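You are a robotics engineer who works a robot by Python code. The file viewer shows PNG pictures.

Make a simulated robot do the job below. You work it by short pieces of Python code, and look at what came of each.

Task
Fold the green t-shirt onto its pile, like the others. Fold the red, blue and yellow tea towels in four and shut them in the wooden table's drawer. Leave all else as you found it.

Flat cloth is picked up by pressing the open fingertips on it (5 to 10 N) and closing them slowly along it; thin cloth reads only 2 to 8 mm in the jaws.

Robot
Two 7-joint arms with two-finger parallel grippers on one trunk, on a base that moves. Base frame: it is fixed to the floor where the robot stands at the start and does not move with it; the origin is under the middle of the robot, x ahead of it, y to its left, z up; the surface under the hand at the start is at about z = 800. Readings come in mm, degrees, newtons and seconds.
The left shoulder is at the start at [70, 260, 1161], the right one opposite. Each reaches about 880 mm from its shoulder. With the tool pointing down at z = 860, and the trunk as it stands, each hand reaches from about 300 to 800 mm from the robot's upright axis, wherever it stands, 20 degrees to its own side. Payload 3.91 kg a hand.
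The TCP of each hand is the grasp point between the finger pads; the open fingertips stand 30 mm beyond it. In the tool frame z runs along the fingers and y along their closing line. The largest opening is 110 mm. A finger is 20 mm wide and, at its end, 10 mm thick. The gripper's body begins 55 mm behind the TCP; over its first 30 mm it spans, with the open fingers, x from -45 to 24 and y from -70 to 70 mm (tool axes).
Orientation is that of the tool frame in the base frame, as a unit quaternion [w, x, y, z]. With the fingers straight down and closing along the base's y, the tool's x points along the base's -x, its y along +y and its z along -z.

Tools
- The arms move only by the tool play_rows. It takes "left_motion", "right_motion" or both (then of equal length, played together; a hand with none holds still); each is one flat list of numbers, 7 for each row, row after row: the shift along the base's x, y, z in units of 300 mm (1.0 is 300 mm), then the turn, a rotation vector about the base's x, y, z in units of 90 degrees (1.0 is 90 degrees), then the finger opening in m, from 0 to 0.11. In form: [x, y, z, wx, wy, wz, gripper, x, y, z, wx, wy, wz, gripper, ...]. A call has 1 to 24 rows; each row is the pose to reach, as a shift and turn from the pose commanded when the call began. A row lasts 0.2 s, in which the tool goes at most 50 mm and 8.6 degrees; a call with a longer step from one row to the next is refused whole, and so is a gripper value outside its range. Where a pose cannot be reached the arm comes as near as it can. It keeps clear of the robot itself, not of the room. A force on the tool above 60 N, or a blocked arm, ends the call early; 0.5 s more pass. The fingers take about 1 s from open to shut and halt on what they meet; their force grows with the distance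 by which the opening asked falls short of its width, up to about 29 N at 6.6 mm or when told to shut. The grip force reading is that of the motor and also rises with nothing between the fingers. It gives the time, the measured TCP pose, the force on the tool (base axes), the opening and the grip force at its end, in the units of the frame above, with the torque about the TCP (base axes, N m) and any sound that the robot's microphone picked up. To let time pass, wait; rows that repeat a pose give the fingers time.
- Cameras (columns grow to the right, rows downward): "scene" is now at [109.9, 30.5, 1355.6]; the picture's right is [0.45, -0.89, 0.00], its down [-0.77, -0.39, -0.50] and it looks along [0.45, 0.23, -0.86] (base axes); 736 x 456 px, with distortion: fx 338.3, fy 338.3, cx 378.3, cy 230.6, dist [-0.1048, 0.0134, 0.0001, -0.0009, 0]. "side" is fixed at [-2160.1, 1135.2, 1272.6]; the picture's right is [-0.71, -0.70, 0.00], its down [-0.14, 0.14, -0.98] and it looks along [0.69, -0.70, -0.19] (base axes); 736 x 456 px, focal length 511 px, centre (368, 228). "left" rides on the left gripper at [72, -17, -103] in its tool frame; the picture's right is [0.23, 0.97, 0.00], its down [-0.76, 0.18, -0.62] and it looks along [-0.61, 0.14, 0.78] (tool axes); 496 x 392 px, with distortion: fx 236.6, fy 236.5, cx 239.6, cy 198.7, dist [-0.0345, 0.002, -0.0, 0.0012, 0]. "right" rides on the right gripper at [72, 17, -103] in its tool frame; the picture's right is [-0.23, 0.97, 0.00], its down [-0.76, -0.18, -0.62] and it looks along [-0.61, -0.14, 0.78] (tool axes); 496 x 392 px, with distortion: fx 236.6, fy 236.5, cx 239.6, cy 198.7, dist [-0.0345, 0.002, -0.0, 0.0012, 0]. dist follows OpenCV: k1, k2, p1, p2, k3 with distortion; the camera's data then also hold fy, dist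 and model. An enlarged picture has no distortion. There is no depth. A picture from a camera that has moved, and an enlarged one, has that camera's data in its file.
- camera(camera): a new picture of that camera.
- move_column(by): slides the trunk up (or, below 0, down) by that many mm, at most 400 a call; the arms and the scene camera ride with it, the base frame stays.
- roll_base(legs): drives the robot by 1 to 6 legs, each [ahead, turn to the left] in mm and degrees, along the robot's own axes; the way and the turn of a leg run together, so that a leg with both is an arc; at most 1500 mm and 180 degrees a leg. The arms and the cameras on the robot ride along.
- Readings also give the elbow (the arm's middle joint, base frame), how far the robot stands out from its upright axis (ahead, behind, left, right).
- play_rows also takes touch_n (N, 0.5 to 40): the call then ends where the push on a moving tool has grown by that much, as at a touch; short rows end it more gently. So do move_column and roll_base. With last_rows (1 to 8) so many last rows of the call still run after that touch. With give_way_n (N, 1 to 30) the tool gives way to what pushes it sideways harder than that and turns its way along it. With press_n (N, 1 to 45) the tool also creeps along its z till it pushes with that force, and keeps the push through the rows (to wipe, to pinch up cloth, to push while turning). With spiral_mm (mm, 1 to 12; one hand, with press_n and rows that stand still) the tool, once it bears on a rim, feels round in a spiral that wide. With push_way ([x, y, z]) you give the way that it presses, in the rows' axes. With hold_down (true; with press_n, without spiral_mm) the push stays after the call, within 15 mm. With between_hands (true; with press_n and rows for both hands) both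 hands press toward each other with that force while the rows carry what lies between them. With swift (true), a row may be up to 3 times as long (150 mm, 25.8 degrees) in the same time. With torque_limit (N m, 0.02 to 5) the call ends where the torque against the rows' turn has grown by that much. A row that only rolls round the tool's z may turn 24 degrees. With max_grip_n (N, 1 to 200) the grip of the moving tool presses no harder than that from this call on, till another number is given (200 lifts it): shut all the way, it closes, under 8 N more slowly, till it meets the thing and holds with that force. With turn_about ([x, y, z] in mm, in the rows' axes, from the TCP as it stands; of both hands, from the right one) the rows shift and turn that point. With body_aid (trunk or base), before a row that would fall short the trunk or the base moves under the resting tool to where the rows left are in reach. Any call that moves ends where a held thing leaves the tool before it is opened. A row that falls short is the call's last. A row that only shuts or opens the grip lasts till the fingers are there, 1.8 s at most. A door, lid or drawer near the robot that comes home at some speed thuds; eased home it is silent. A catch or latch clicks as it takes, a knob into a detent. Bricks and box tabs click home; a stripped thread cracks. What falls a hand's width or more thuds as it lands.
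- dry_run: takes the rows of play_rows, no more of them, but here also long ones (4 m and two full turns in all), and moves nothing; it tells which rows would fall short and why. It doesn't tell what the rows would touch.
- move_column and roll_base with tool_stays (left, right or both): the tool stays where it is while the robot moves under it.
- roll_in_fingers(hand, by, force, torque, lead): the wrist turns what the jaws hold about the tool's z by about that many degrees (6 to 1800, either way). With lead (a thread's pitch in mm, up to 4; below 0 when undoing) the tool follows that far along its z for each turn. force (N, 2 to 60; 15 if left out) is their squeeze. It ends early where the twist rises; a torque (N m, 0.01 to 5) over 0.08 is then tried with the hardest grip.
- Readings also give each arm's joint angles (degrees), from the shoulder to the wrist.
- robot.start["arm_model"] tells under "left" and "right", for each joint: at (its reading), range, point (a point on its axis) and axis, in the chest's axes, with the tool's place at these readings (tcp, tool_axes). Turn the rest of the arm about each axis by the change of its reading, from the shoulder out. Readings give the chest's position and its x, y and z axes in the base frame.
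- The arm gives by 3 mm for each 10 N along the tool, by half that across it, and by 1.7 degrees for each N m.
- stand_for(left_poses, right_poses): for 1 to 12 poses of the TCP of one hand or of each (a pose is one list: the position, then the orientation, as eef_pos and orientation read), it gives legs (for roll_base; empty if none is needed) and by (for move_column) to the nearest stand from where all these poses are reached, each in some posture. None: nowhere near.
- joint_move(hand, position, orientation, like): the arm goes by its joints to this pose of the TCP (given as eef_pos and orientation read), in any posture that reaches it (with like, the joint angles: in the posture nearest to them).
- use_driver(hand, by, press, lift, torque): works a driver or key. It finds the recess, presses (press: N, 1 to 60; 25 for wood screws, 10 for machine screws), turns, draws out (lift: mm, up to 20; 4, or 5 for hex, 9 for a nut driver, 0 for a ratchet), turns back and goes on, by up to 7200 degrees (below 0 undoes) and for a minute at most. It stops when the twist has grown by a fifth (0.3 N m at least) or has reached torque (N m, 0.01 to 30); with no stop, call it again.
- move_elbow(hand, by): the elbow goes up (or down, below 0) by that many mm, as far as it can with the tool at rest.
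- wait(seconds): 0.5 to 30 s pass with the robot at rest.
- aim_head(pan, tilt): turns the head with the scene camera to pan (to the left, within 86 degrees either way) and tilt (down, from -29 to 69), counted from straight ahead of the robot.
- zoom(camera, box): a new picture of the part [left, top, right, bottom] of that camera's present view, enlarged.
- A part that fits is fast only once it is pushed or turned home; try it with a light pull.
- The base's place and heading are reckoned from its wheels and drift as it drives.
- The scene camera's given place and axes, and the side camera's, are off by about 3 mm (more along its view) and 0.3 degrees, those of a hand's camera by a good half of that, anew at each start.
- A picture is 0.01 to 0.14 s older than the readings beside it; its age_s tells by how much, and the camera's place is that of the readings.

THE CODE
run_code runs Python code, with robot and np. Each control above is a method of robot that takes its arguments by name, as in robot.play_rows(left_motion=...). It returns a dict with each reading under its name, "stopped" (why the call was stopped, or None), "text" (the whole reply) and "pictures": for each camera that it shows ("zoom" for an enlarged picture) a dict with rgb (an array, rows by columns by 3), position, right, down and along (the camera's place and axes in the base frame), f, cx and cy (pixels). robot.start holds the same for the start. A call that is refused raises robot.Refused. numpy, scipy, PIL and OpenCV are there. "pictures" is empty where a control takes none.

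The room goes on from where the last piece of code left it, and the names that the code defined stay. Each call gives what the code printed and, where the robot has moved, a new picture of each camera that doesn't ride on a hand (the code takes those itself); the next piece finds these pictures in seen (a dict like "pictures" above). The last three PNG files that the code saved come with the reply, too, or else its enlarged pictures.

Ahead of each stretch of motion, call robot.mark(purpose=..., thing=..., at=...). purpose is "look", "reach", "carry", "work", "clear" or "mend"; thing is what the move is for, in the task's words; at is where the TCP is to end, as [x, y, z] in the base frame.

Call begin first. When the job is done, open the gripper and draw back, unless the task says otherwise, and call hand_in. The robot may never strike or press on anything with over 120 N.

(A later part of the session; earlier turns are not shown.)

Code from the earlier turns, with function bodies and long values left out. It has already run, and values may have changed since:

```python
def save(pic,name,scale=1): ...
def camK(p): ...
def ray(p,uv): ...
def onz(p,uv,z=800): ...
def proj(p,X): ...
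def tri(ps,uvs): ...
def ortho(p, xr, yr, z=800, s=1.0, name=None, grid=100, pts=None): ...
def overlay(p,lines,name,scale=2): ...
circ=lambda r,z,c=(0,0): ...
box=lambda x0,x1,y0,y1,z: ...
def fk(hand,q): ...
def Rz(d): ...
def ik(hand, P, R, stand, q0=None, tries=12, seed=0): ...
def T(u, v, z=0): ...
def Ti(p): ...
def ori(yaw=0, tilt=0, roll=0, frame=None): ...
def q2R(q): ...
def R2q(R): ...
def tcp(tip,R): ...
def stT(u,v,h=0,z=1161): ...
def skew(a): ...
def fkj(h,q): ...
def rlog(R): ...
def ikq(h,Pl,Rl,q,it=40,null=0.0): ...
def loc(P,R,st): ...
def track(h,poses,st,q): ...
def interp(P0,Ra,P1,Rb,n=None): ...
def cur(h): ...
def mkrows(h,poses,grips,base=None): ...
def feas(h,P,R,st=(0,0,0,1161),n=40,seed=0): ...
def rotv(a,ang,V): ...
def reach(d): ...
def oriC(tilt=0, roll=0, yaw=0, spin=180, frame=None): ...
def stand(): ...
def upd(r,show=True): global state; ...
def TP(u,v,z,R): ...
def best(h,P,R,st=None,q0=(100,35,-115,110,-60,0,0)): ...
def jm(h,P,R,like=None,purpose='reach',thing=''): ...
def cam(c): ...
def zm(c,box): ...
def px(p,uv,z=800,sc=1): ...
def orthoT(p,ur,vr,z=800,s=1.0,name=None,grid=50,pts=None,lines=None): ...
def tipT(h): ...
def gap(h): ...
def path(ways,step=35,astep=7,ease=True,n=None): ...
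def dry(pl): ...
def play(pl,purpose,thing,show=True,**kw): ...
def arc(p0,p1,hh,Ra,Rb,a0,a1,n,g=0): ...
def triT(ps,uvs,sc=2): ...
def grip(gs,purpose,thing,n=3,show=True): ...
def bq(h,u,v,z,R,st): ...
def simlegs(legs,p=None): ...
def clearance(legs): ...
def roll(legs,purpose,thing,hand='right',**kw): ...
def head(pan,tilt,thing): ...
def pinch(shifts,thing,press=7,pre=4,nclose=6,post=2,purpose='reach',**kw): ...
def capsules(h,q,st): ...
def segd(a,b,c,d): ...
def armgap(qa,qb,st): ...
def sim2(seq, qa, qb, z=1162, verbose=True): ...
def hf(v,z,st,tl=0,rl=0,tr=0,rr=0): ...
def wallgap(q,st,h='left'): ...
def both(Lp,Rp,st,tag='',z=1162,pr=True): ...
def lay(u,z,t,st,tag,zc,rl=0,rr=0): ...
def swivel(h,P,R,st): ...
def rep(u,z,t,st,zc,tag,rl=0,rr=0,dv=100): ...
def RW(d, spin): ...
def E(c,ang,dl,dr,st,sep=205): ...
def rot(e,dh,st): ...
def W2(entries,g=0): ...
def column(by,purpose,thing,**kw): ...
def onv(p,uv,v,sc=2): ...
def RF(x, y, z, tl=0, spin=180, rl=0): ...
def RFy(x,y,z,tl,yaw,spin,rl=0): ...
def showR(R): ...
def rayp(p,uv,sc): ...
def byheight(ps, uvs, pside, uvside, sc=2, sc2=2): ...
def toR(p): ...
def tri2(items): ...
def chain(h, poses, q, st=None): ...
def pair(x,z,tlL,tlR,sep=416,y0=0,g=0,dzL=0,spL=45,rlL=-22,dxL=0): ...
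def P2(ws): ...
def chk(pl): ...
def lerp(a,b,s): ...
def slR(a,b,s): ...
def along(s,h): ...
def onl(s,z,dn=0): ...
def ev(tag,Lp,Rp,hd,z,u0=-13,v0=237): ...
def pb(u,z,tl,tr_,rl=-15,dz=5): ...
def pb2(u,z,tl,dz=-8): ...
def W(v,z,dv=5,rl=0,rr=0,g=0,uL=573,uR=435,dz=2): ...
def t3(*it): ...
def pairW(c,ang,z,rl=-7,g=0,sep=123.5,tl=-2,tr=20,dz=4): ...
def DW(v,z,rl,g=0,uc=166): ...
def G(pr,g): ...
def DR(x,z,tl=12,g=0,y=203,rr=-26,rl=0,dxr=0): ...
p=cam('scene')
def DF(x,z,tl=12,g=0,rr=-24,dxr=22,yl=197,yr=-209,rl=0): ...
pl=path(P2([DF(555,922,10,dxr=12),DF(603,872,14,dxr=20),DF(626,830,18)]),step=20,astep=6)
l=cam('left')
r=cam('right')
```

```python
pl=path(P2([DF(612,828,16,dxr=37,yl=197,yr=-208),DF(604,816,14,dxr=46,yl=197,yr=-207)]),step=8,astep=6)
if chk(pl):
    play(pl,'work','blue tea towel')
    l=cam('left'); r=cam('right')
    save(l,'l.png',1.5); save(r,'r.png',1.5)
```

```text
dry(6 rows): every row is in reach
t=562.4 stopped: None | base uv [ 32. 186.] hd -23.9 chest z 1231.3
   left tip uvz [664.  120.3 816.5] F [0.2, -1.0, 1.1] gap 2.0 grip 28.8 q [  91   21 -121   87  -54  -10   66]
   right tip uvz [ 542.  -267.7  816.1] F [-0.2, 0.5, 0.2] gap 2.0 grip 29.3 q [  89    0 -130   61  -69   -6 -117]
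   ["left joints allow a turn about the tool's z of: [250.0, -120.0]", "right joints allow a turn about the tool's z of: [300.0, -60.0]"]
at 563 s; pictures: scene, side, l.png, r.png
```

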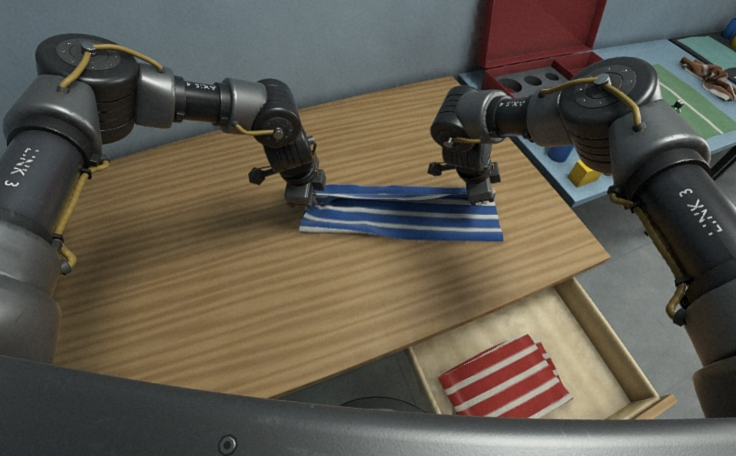

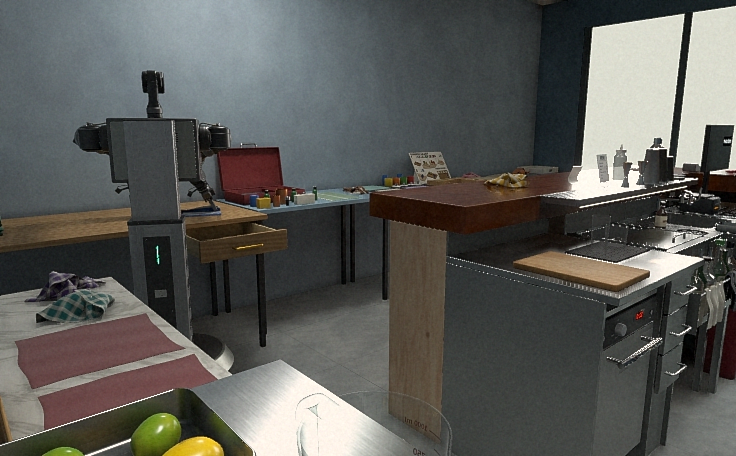

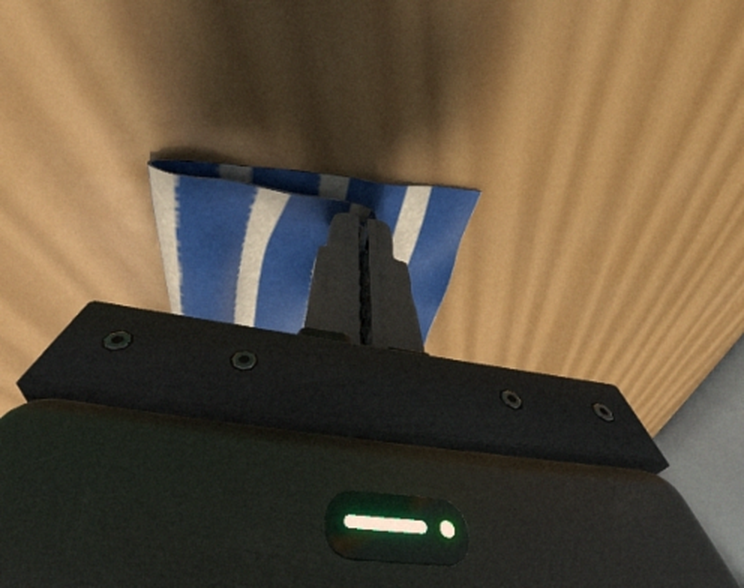

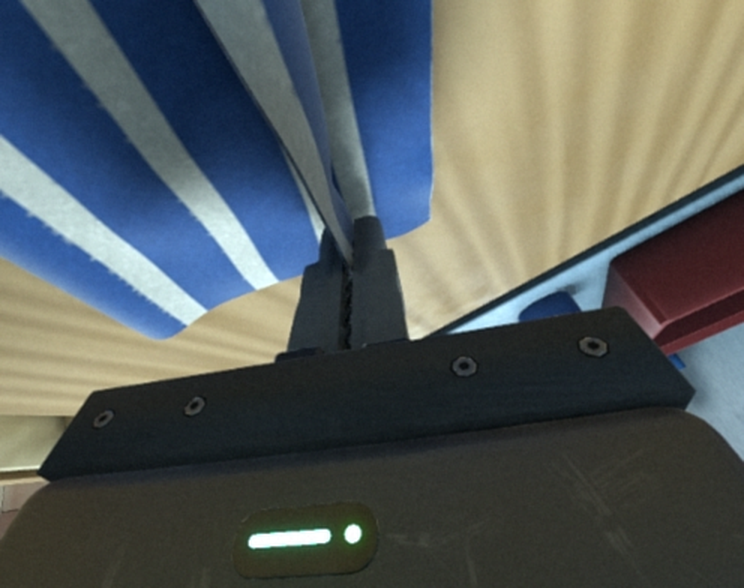

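```python
pl=path(P2([DF(634,821,6,dxr=20,yr=-208),DF(642,818,4,dxr=14,yr=-208,rr=-18),DF(650,816,5,26,dxr=12,yr=-208,rr=-16),DF(690,815,14,26,dxr=4,yr=-208,rr=-12),DF(700,850,16,26,dxr=0,yr=-208,rr=-8),
   (G(RF(620,260,960,15,250),30),G(RF(640,-215,915,8,235,-2),46))]),step=16,astep=6)
print(len(pl['left'][0]))
if chk(pl):
    play(pl,'clear','blue tea towel')
    l=cam('left'); r=cam('right')
    save(r,'r.png',1.5)
    orthoT(cam('scene'),(360,800),(-350,260),z=805,s=1.6,name='o.png',grid=50)
```

```text
20
dry(20 rows): every row is in reach
t=567.1 stopped: None | base uv [ 32. 186.] hd -23.9 chest z 1233.2
   left tip uvz [704.8 171.7 960.1] F [0.2, -1.3, -0.1] gap 29.2 grip 0.1 q [ 110   29 -124   94  -58    2   44]
   right tip uvz [ 530.4 -270.6  915.1] F [-0.2, 0.6, 0.5] gap 46.8 grip 0.1 q [  97   20 -111   75  -71    3  -89]
   ["left joints allow a turn about the tool's z of: [220.0, -130.0]", "right joints allow a turn about the tool's z of: [260.0, -100.0]"]
at 567 s; pictures: scene, side, r.png, o.png
```

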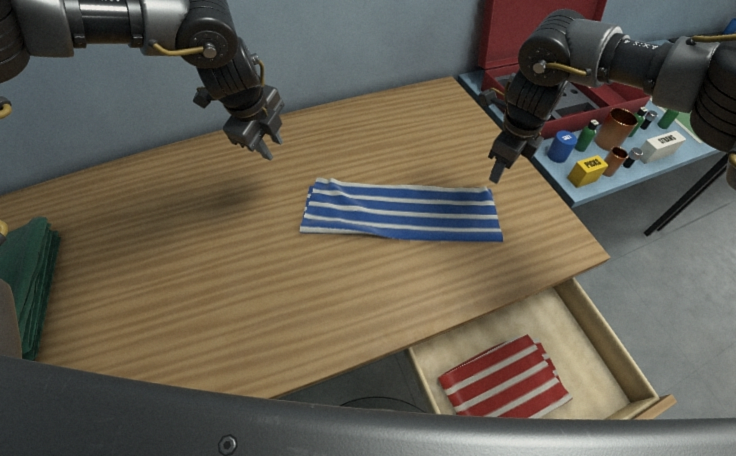

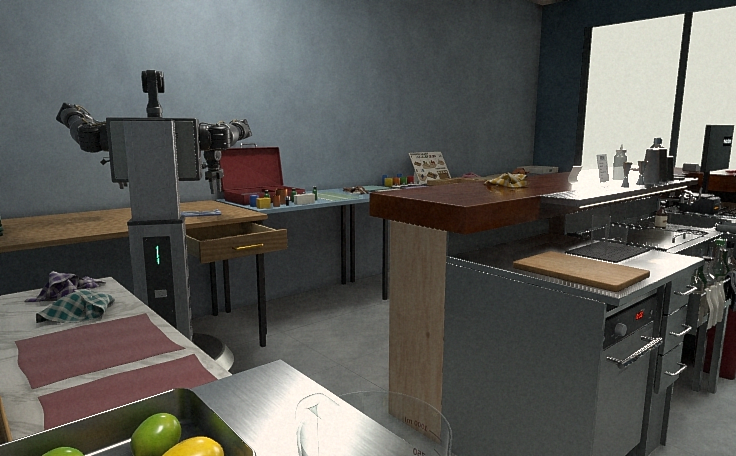

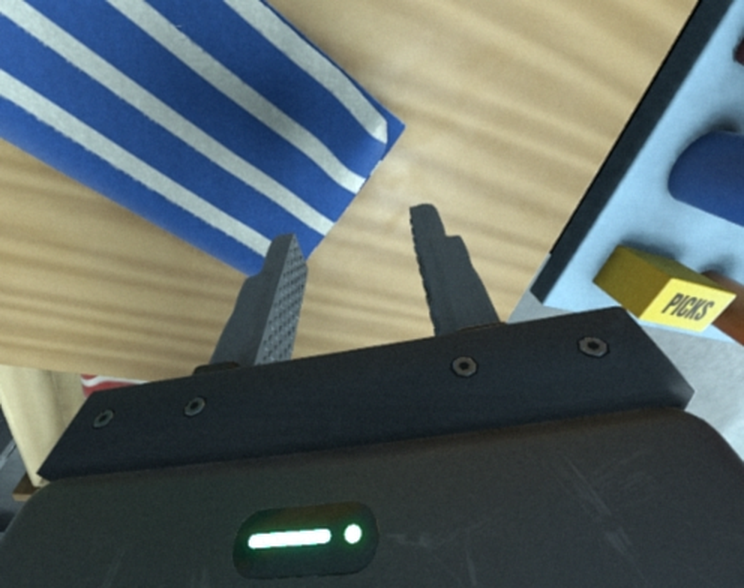

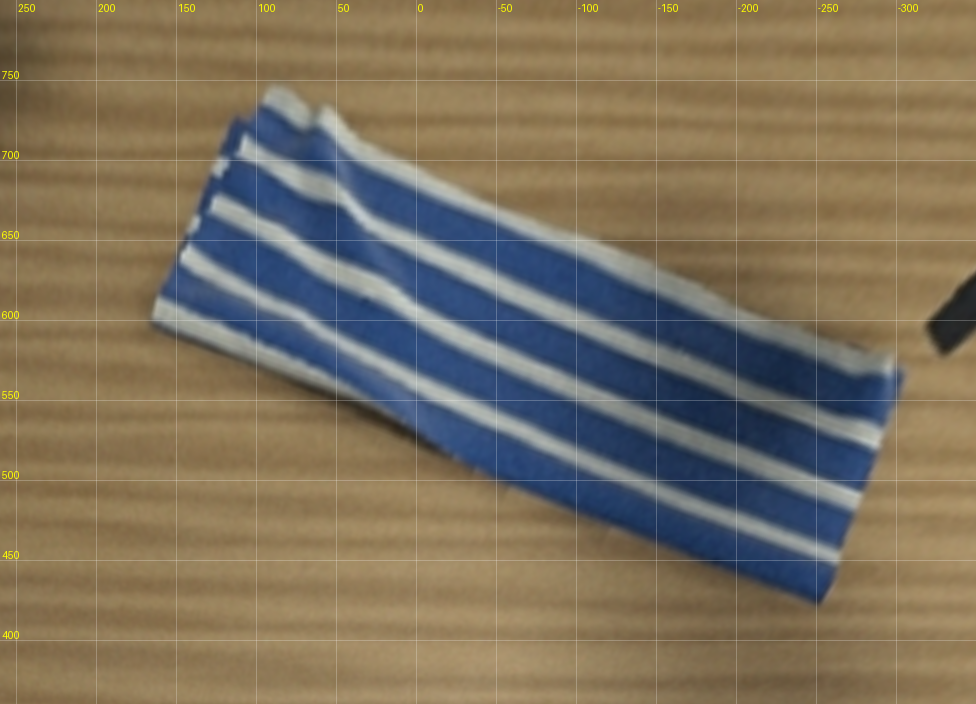

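```python
RE=oriC(2,3,-19.4,180)
pl=path({'right':[((508,-267,880),oriC(4,2,-19.4,195),46),((501,-265,845),RE,46)]},step=22,astep=7)
if chk(pl):
    play(pl,'reach','blue tea towel')
    r=cam('right'); save(r,'r.png',1.5)
    orthoT(r,(400,600),(-330,-200),z=804,s=3,name='o.png',grid=20)
s1=stT(32,186,-72,1234)
for (v,z,rl) in [(-365,1240,-40),(-350,1110,-30),(-250,1010,-15),(-130,905,0),(-130,905,-10),(-220,830,-5),(-305,725,0),(-305,725,-10)]:
    print((v,z,rl),bq('right',165,v,z,oriC(0,rl,0,180),s1))
```

```text
dry(10 rows): every row is in reach
t=569.6 stopped: None | base uv [ 32. 186.] hd -23.9 chest z 1235.6
   left tip uvz [704.8 172.1 959.9] F [0.3, -1.3, -0.1] gap 29.2 grip 0.1 q [ 110   29 -124   94  -58    2   44]
   right tip uvz [ 500.9 -264.6  845.1] F [-0.4, 0.3, 0.4] gap 46.8 grip 0.0 q [  87   23 -105   72  -70    3  -45]
   ["right joints allow a turn about the tool's z of: [220.0, -150.0]"]
(-365, 1240, -40) (np.float64(0.0), [144, -5, -116, 98, -73, 14, -66])
(-350, 1110, -30) (np.float64(0.0), [130, -4, -116, 103, -70, 8, -59])
(-250, 1010, -15) (np.float64(0.0), [120, -6, -112, 112, -67, 8, -47])
(-130, 905, 0) (np.float64(0.0), [102, -10, -110, 116, -65, 1, -38])
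(-130, 905, -10) (np.float64(0.1), [105, -18, -112, 119, -68, -4, -28])
(-220, 830, -5) (np.float64(0.0), [91, -5, -115, 101, -68, -8, -57])
(-305, 725, 0) (np.float64(0.0), [75, -2, -113, 68, -64, -6, -90])
(-305, 725, -10) (np.float64(0.0), [74, -2, -112, 75, -66, -20, -83])
at 570 s; pictures: scene, side, r.png, o.png
```

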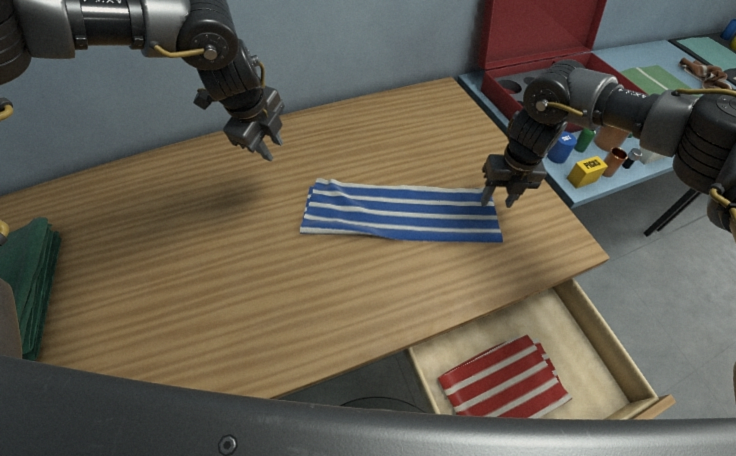

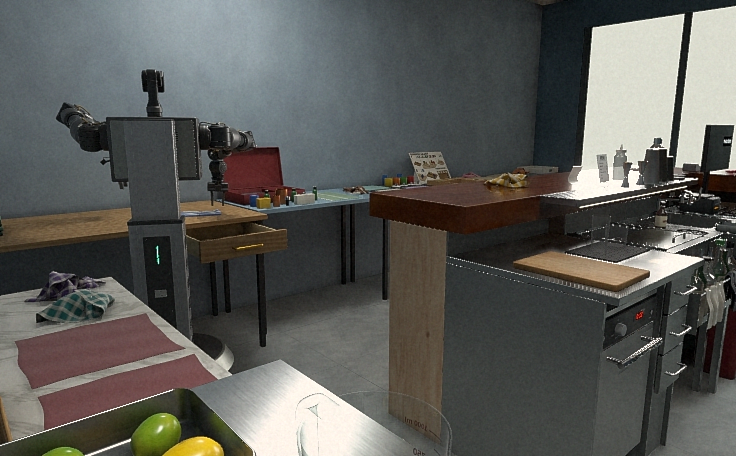

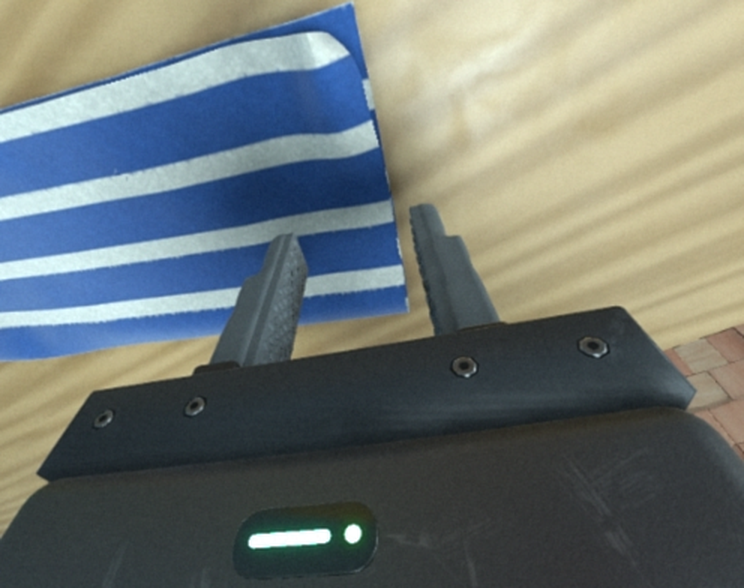

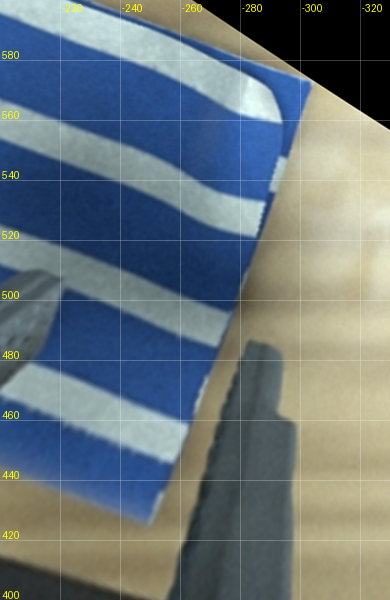

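```python
pl=path({'right':[((504,-264,809),RE,46)]},step=13,astep=7)
play(pl,'reach','blue tea towel',show=False)
pinch({'right':(7,20)},'blue tea towel',press=8,nclose=7)
save(cam('right'),'r0.png',1.5)
t=tipT('right')
pl=path({'right':[((t[0]+3,t[1]+8,845),RE,0),((t[0]+14,t[1]+38,900),oriC(3,3,-19.4,186),0)]},step=22,astep=7)
play(pl,'carry','blue tea towel')
save(cam('right'),'r.png',1.5)
save(zm('scene',[400,130,560,260]),'z1.png',1.3)
```

```text
t=573.6 stopped: None | base uv [ 32. 186.] hd -23.9 chest z 1235.6
   left tip uvz [704.3 172.2 960.2] F [0.2, -1.3, -0.1] gap 29.2 grip 0.1 q [ 110   29 -124   94  -58    2   44]
   right tip uvz [ 511.  -245.   802.3] F [-0.9, -1.5, 7.9] gap 7.2 grip 9.3 q [  82   19 -106   66  -67    2  -46]
   ["right joints allow a turn about the tool's z of: [230.0, -150.0]"]
t=575.4 stopped: None | base uv [ 32. 186.] hd -23.9 chest z 1232.8
   left tip uvz [704.8 172.1 959.9] F [0.1, -1.5, -0.4] gap 29.2 grip 0.0 q [ 110   29 -124   94  -58    2   44]
   right tip uvz [ 525.1 -205.3  896.9] F [0.2, 0.4, 0.2] gap 6.8 grip 7.2 q [  94   17 -108   76  -70    8  -41]
   ["right joints allow a turn about the tool's z of: [220.0, -150.0]"]
at 576 s; pictures: scene, side, r0.png, r.png, z1.png
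```

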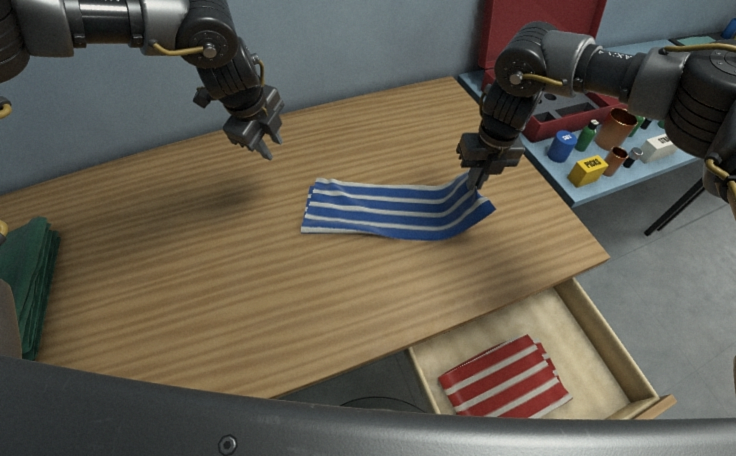

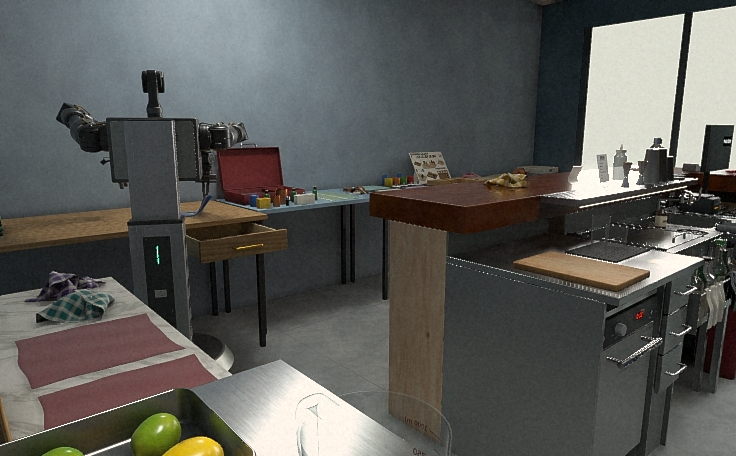

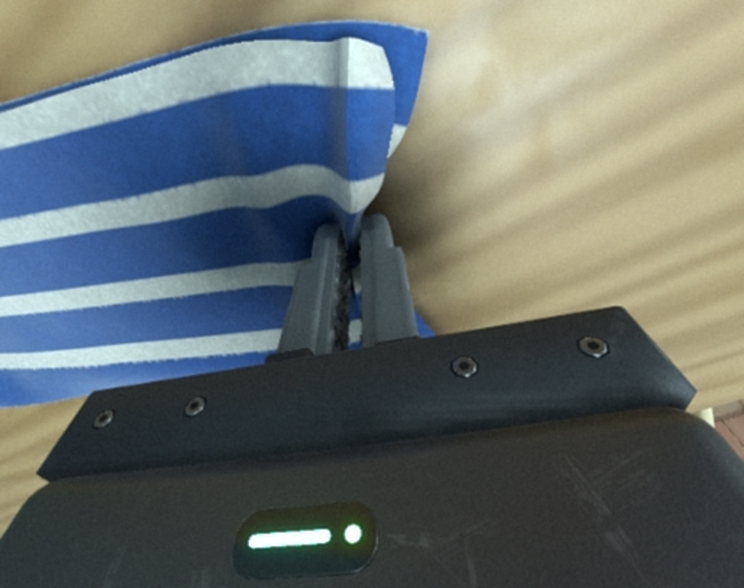

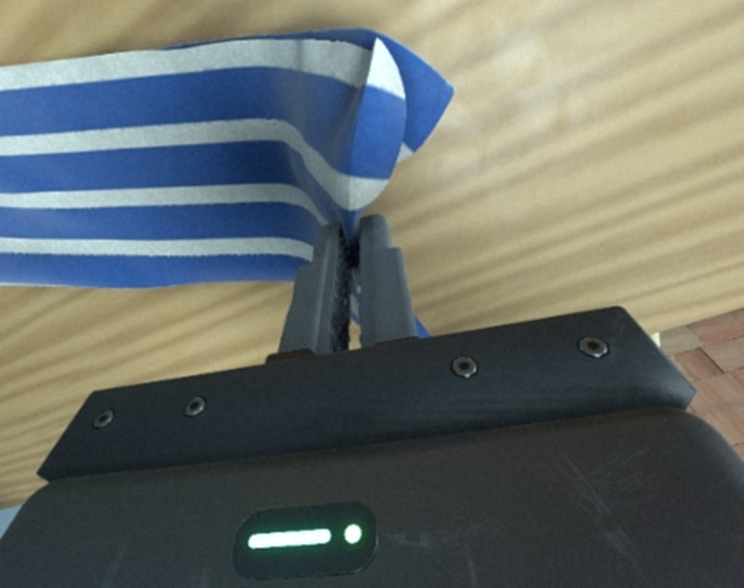

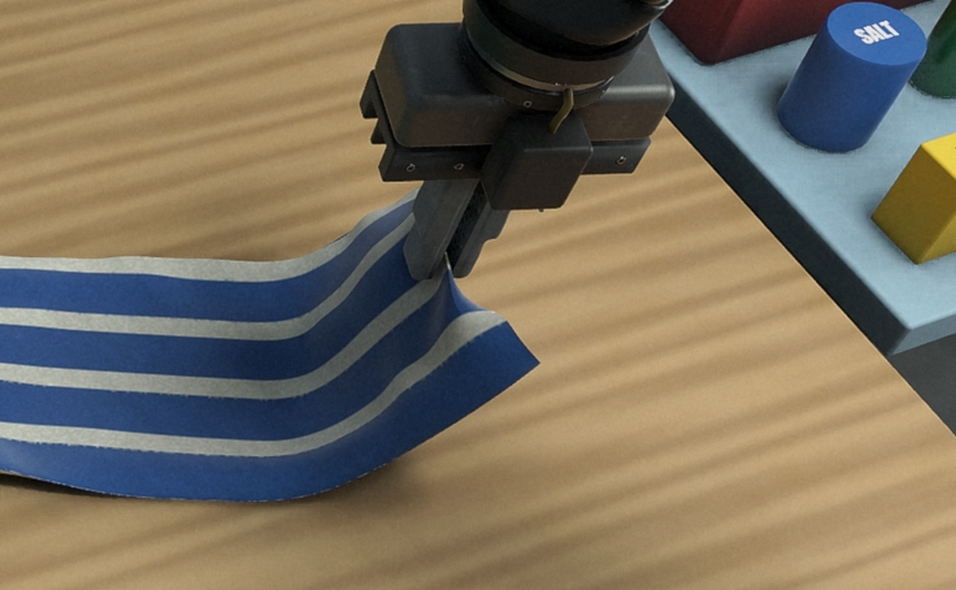

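```python
save(zm('side',[175,175,245,225]),'z2.png',1.3)
save(zm('right',[200,0,340,180]),'r.png',2)
```

```text
at 576 s; pictures: z2.png, r.png
```

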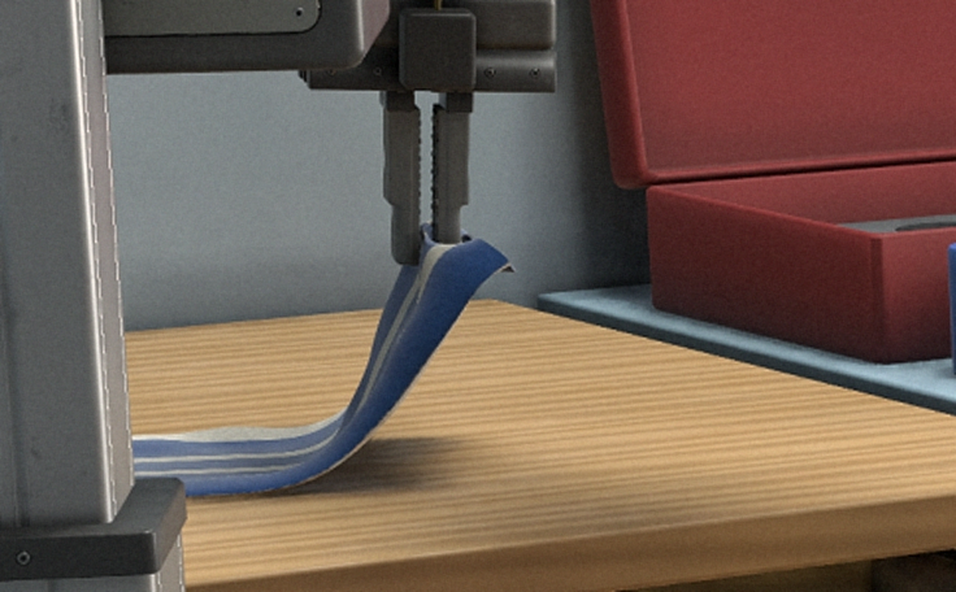

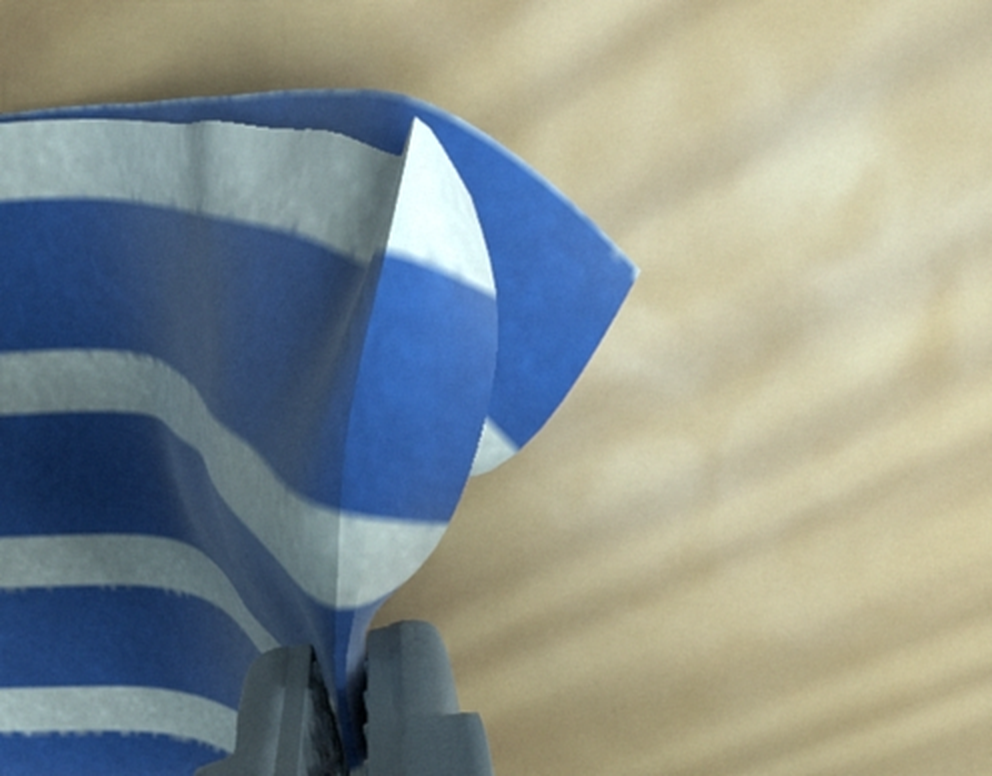

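```python
pl=path(P2([
 (G(RF(600,275,975,15,245),30),G(RF(607,-80,1000,6,192),0)),
 (G(RF(560,300,995,15,235),30),G(RF(605,10,1120,16,208),0)),
 (G(RF(520,320,1010,15,225),30),G(RF(595,30,1215,28,228),0)),
 (G(RF(500,330,1020,15,220),30),G(RFy(560,-30,1255,38,-18,270),0)),
]),step=30,astep=6.5)
print(len(pl['left'][0]))
if chk(pl):
    play(pl,'carry','blue tea towel')
    save(cam('right'),'r.png',1.5)
    save(cam('left'),'l.png',1.5)
```

```text
20
dry(20 rows): every row is in reach
t=580.0 stopped: None | base uv [ 32. 186.] hd -23.9 chest z 1233.6
   left tip uvz [ 623.   285.  1019.5] F [0.2, -1.0, -0.2] gap 29.2 grip 0.1 q [ 123   48 -123  123  -67   -1   22]
   right tip uvz [ 531.9  -69.  1254.7] F [-0.1, 0.4, 0.1] gap 6.4 grip 6.0 q [ 147   -7 -117   94  -70   19  -68]
   ["left joints allow a turn about the tool's z of: [190.0, -150.0]", "right joints allow a turn about the tool's z of: [240.0, -110.0]"]
at 581 s; pictures: scene, side, r.png, l.png
```

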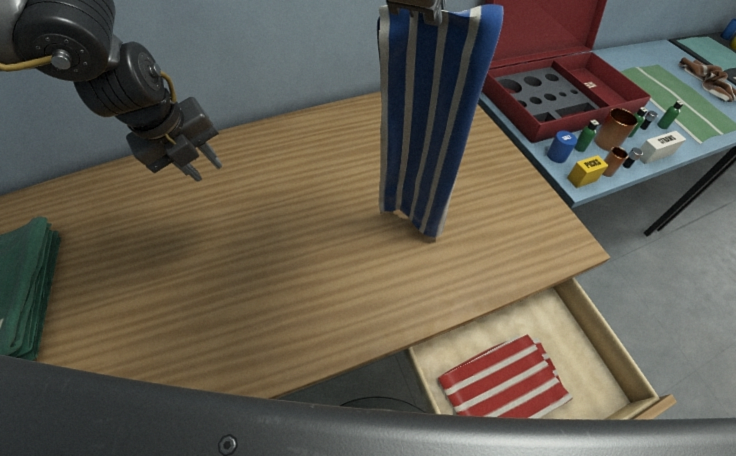

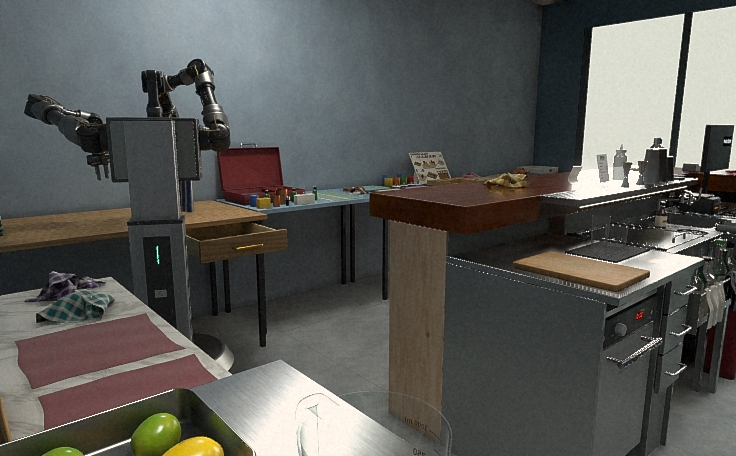

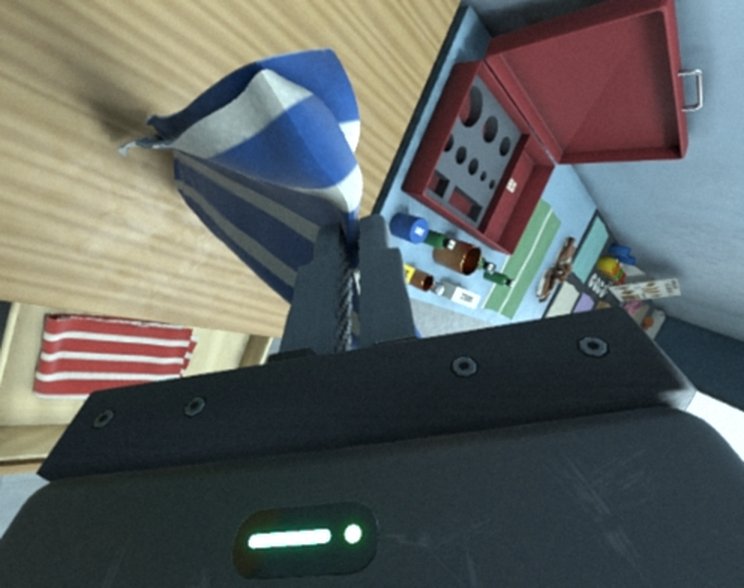

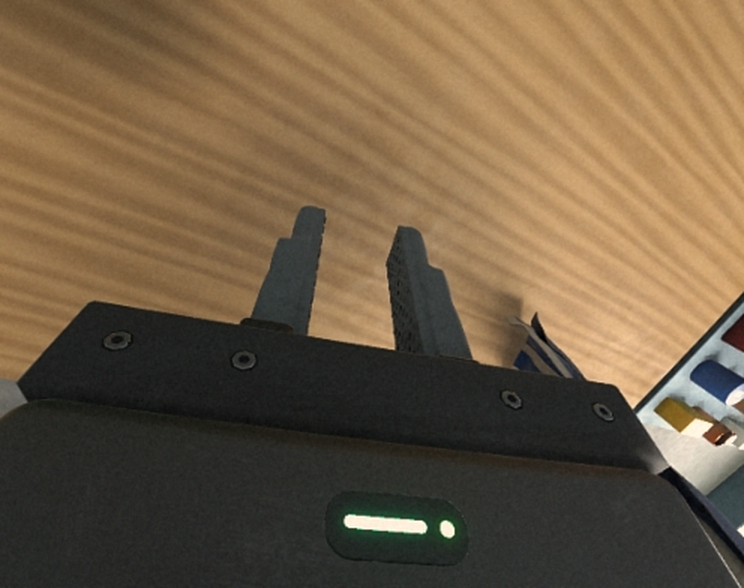

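```python
clearance([[0,-48]])
roll([[0,-48]],'carry','blue tea towel')
```

```text
end [ 32.4 185.9 -72. ] column (array([-169.,  108.]), array([120., 387.])) arms (array([ -59., -337.]), array([638., 541.]))
t=583.4 stopped: None | base uv [ 31. 187.] hd -71.0 chest z 1233.6
   left tip uvz [ 505.7 -183.9 1019.6] F [-0.8, -1.1, -0.6] gap 29.2 grip 0.0 q [ 123   48 -123  123  -67   -1   22]
   right tip uvz [ 183.4 -356.6 1254.2] F [0.4, 0.5, -0.3] gap 6.4 grip 5.9 q [ 147   -7 -117   94  -70   19  -68]
at 583 s; pictures: scene, side
```

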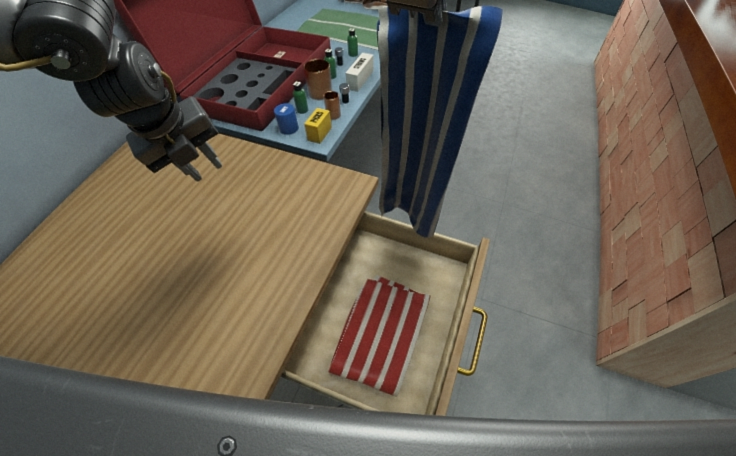

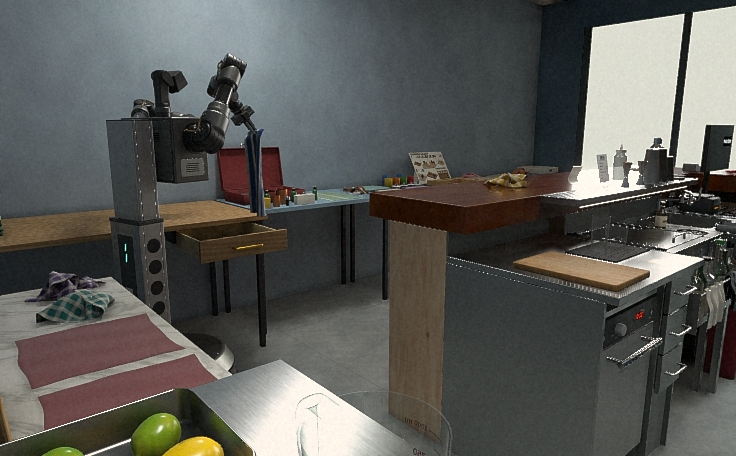

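```python
p=cam('scene')
zs=zm('scene',[340,170,480,260]); save(zs,'z1.png',1.3)
zd=zm('side',[215,170,305,240]); save(zd,'z2.png',1.3)
orthoT(p,(-30,330),(-430,30),z=686,s=2,name='o.png',grid=50)
```

```text
at 586 s; pictures: z1.png, z2.png, o.png
```

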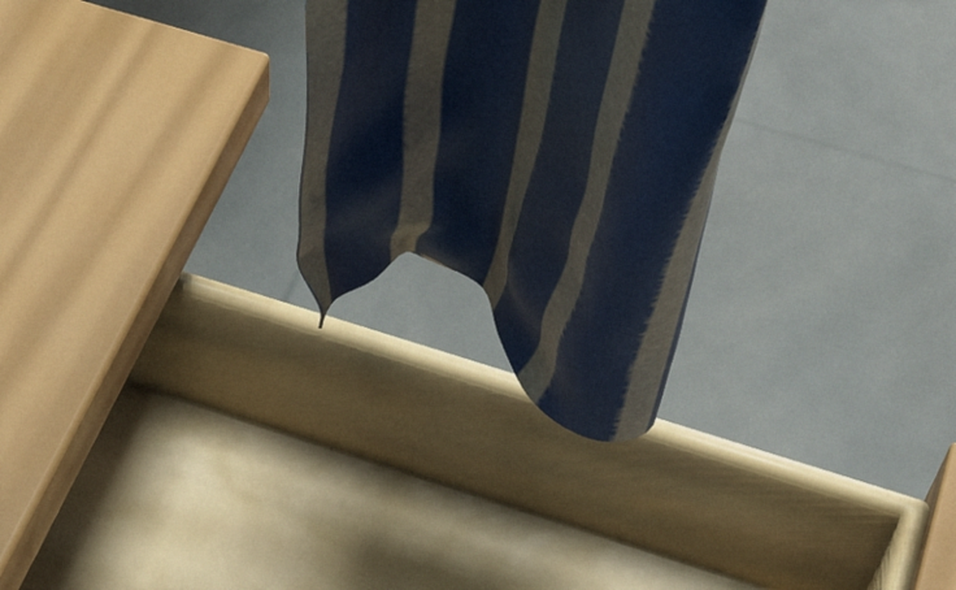

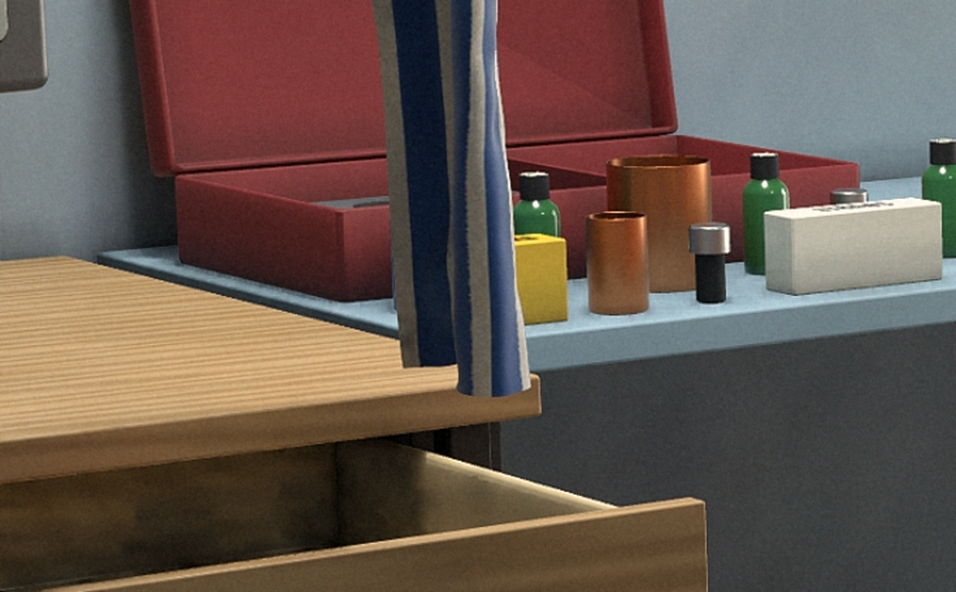

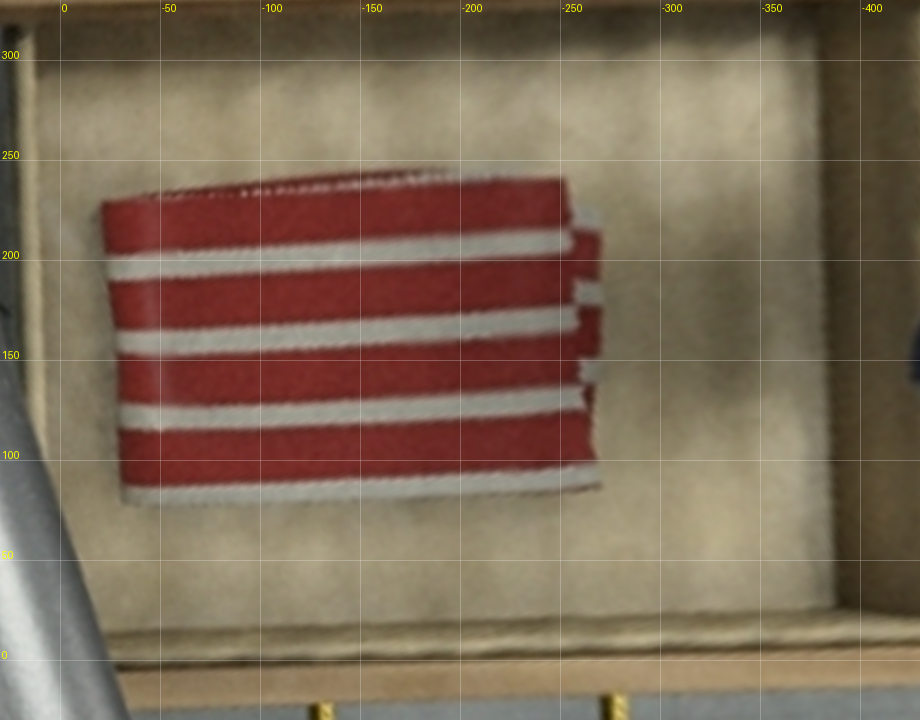

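```python
print(tri2([(zs,(321,328),1.3),(zd,(403,367),1.3)]),tri2([(zs,(610,441),1.3),(zd,(480,396),1.3)]))
for (u0,v0) in [(31,187),(5,263),(-15,320)]:
    s1=stT(u0,v0,-71,1234); print(u0,v0)
    for (v,z,rl) in [(-100,1150,-20),(-100,1150,0),(-80,1135,-10),(-80,1135,10),(-230,1010,0),(-350,905,0),(-350,905,-10),(-165,715,0),(-165,715,-12),(-120,712,-12)]:
        e,q=bq('right',163,v,z,oriC(0,rl,0,180),s1); print('  ',(v,z,rl),round(float(e),1),q)
```

```text
(array([ 231.5, -344.1,  817.3]), [0.4, 0.4]) (array([ 125.4, -341.4,  813.1]), [0.5, 0.5])
31 187
   (-100, 1150, -20) 0.0 [146, -12, -91, 123, -65, 30, -23]
   (-100, 1150, 0) 0.0 [136, -2, -93, 118, -61, 37, -32]
   (-80, 1135, -10) 0.0 [140, -9, -90, 123, -62, 31, -23]
   (-80, 1135, 10) 0.0 [129, 0, -92, 118, -58, 39, -31]
   (-230, 1010, 0) 0.0 [116, 1, -110, 108, -64, 19, -54]
   (-350, 905, 0) 0.0 [100, 2, -116, 82, -66, 13, -81]
   (-350, 905, -10) 0.0 [101, 1, -116, 90, -67, 1, -73]
   (-165, 715, 0) 0.0 [71, -5, -114, 91, -68, -19, -65]
   (-165, 715, -12) 0.1 [71, -11, -119, 93, -74, -30, -53]
   (-120, 712, -12) 0.1 [69, -16, -121, 96, -76, -31, -44]
5 263
   (-100, 1150, -20) 0.0 [142, -10, -101, 113, -67, 27, -39]
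   (-100, 1150, 0) 0.0 [134, -3, -102, 105, -63, 39, -49]
   (-80, 1135, -10) 0.0 [137, -7, -100, 112, -64, 31, -39]
   (-80, 1135, 10) 0.0 [129, -1, -101, 104, -61, 43, -48]
   (-230, 1010, 0) 0.0 [114, -1, -114, 89, -66, 24, -70]
   (-350, 905, 0) 0.1 [97, -6, -122, 52, -67, 25, -99]
   (-350, 905, -10) 0.1 [97, -3, -117, 65, -68, 8, -91]
   (-165, 715, 0) 0.0 [73, -5, -112, 74, -66, -11, -81]
   (-165, 715, -12) 0.1 [71, -8, -114, 80, -70, -26, -72]
   (-120, 712, -12) 0.1 [70, -11, -115, 84, -72, -28, -63]
-15 320
   (-100, 1150, -20) 0.0 [139, -10, -107, 103, -68, 26, -50]
   (-100, 1150, 0) 0.0 [133, -5, -109, 92, -64, 42, -61]
   (-80, 1135, -10) 0.0 [135, -8, -106, 102, -65, 31, -51]
   (-80, 1135, 10) 0.0 [128, -3, -108, 91, -62, 47, -61]
   (-230, 1010, 0) 0.1 [112, -6, -119, 71, -67, 30, -84]
   (-350, 905, 0) 16.6 [95, -16, -144, 32, -54, 48, -98]
   (-350, 905, -10) 0.2 [94, -14, -127, 35, -66, 23, -106]
   (-165, 715, 0) 0.1 [73, -8, -113, 57, -64, -4, -93]
   (-165, 715, -12) 0.1 [71, -8, -111, 66, -67, -21, -86]
   (-120, 712, -12) 0.1 [70, -10, -112, 72, -69, -25, -77]
at 586 s; pictures: none, as the robot has not moved
```

```python
def DD(v,z,rl,g=0,u=166,yaw=1): return ((u,v,z),oriC(0,rl,yaw,180),g)
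pl=path({'right':[DD(-220,1205,-22,u=172),DD(-105,1160,-6),DD(-92,1143,-3),DD(-135,1113,-2),DD(-230,1025,0),DD(-345,912,0)]},step=28,astep=6)
print(len(pl['right'][0]))
if chk(pl):
    play(pl,'carry','blue tea towel')
    save(cam('right'),'r.png',1.5)
    orthoT(cam('scene'),(-30,330),(-430,30),z=690,s=2,name='o.png',grid=50)
```

```text
25
dry(25 rows): every row is in reach
t=593.1 stopped: None | base uv [ 31. 187.] hd -71.0 chest z 1232.9
   left tip uvz [ 505.3 -184.  1019.8] F [-0.8, -0.8, -0.2] gap 29.2 grip 0.1 q [ 123   48 -123  123  -67    0   22]
   right tip uvz [ 165.8 -345.3  911.5] F [0.3, 0.3, -0.1] gap 6.0 grip 5.1 q [ 107   -1 -127   85  -54   20  -75]
   ["right joints allow a turn about the tool's z of: [260.0, -110.0]"]
at 593 s; pictures: scene, side, r.png, o.png
```

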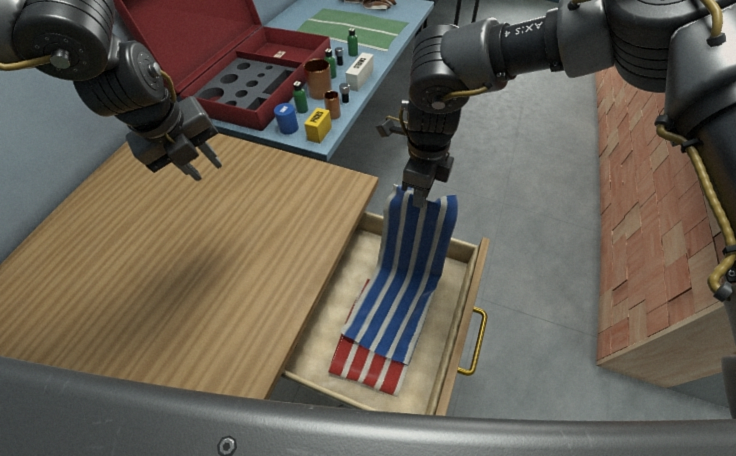

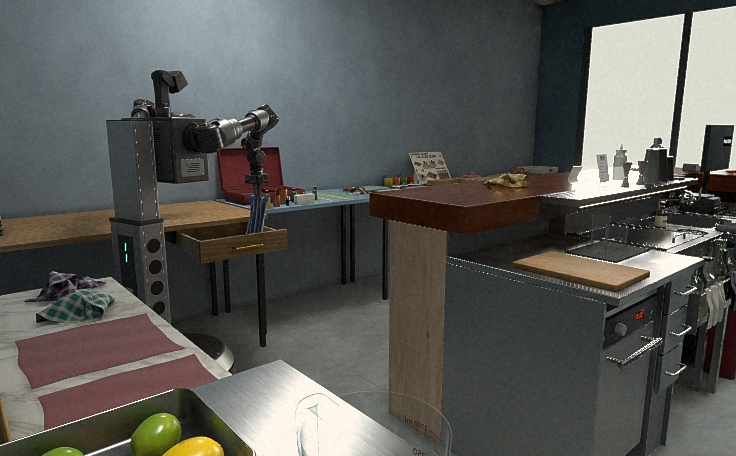

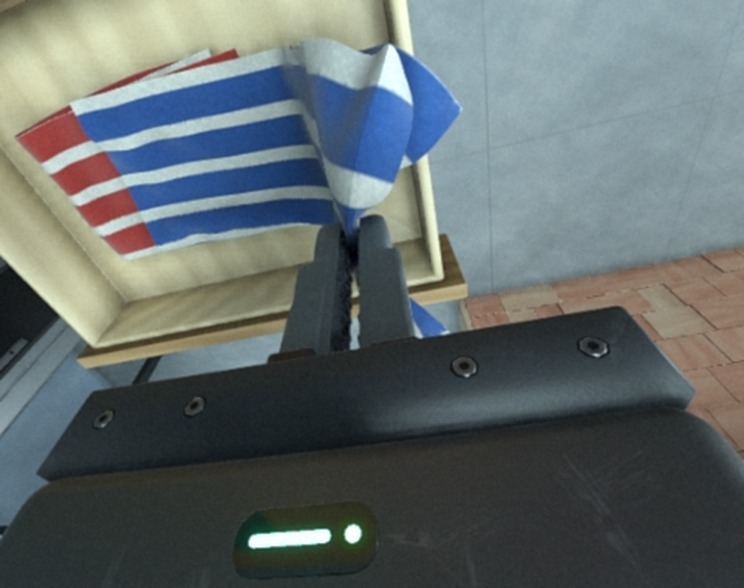

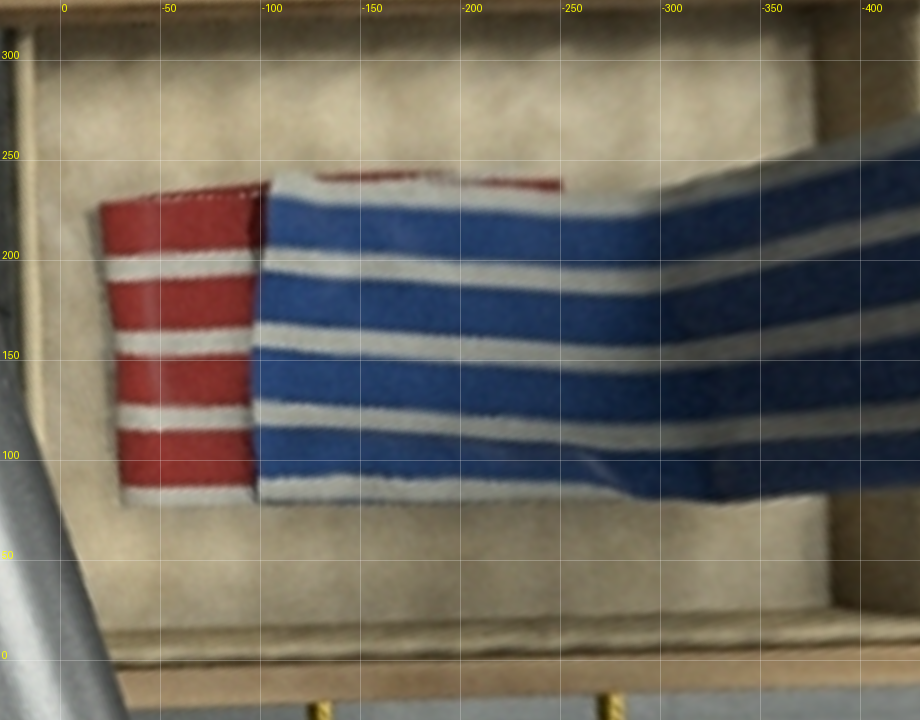

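```python
pl=path({'right':[DD(-342,885,0,u=162),DD(-280,872,0,u=160),DD(-205,838,-2,u=160),DD(-155,785,-5,u=160),DD(-134,740,-8,u=160)]},step=22,astep=6)
print(len(pl['right'][0]))
if chk(pl):
    play(pl,'work','blue tea towel')
    save(cam('right'),'r.png',1.5)
    orthoT(cam('scene'),(-30,330),(-430,30),z=695,s=2,name='o.png',grid=50)
```

```text
16
dry(16 rows): every row is in reach
t=597.0 stopped: None | base uv [ 31. 187.] hd -71.0 chest z 1234.5
   left tip uvz [ 505.2 -183.9 1019.9] F [-0.4, -1.1, -0.3] gap 29.2 grip 0.1 q [ 123   48 -123  123  -67   -1   22]
   right tip uvz [ 159.9 -133.6  740.6] F [0.3, 0.3, 0.4] gap 6.0 grip 5.4 q [  77  -14 -122  101  -70  -24  -46]
   ["right joints allow a turn about the tool's z of: [220.0, -130.0]"]
at 597 s; pictures: scene, side, r.png, o.png
```

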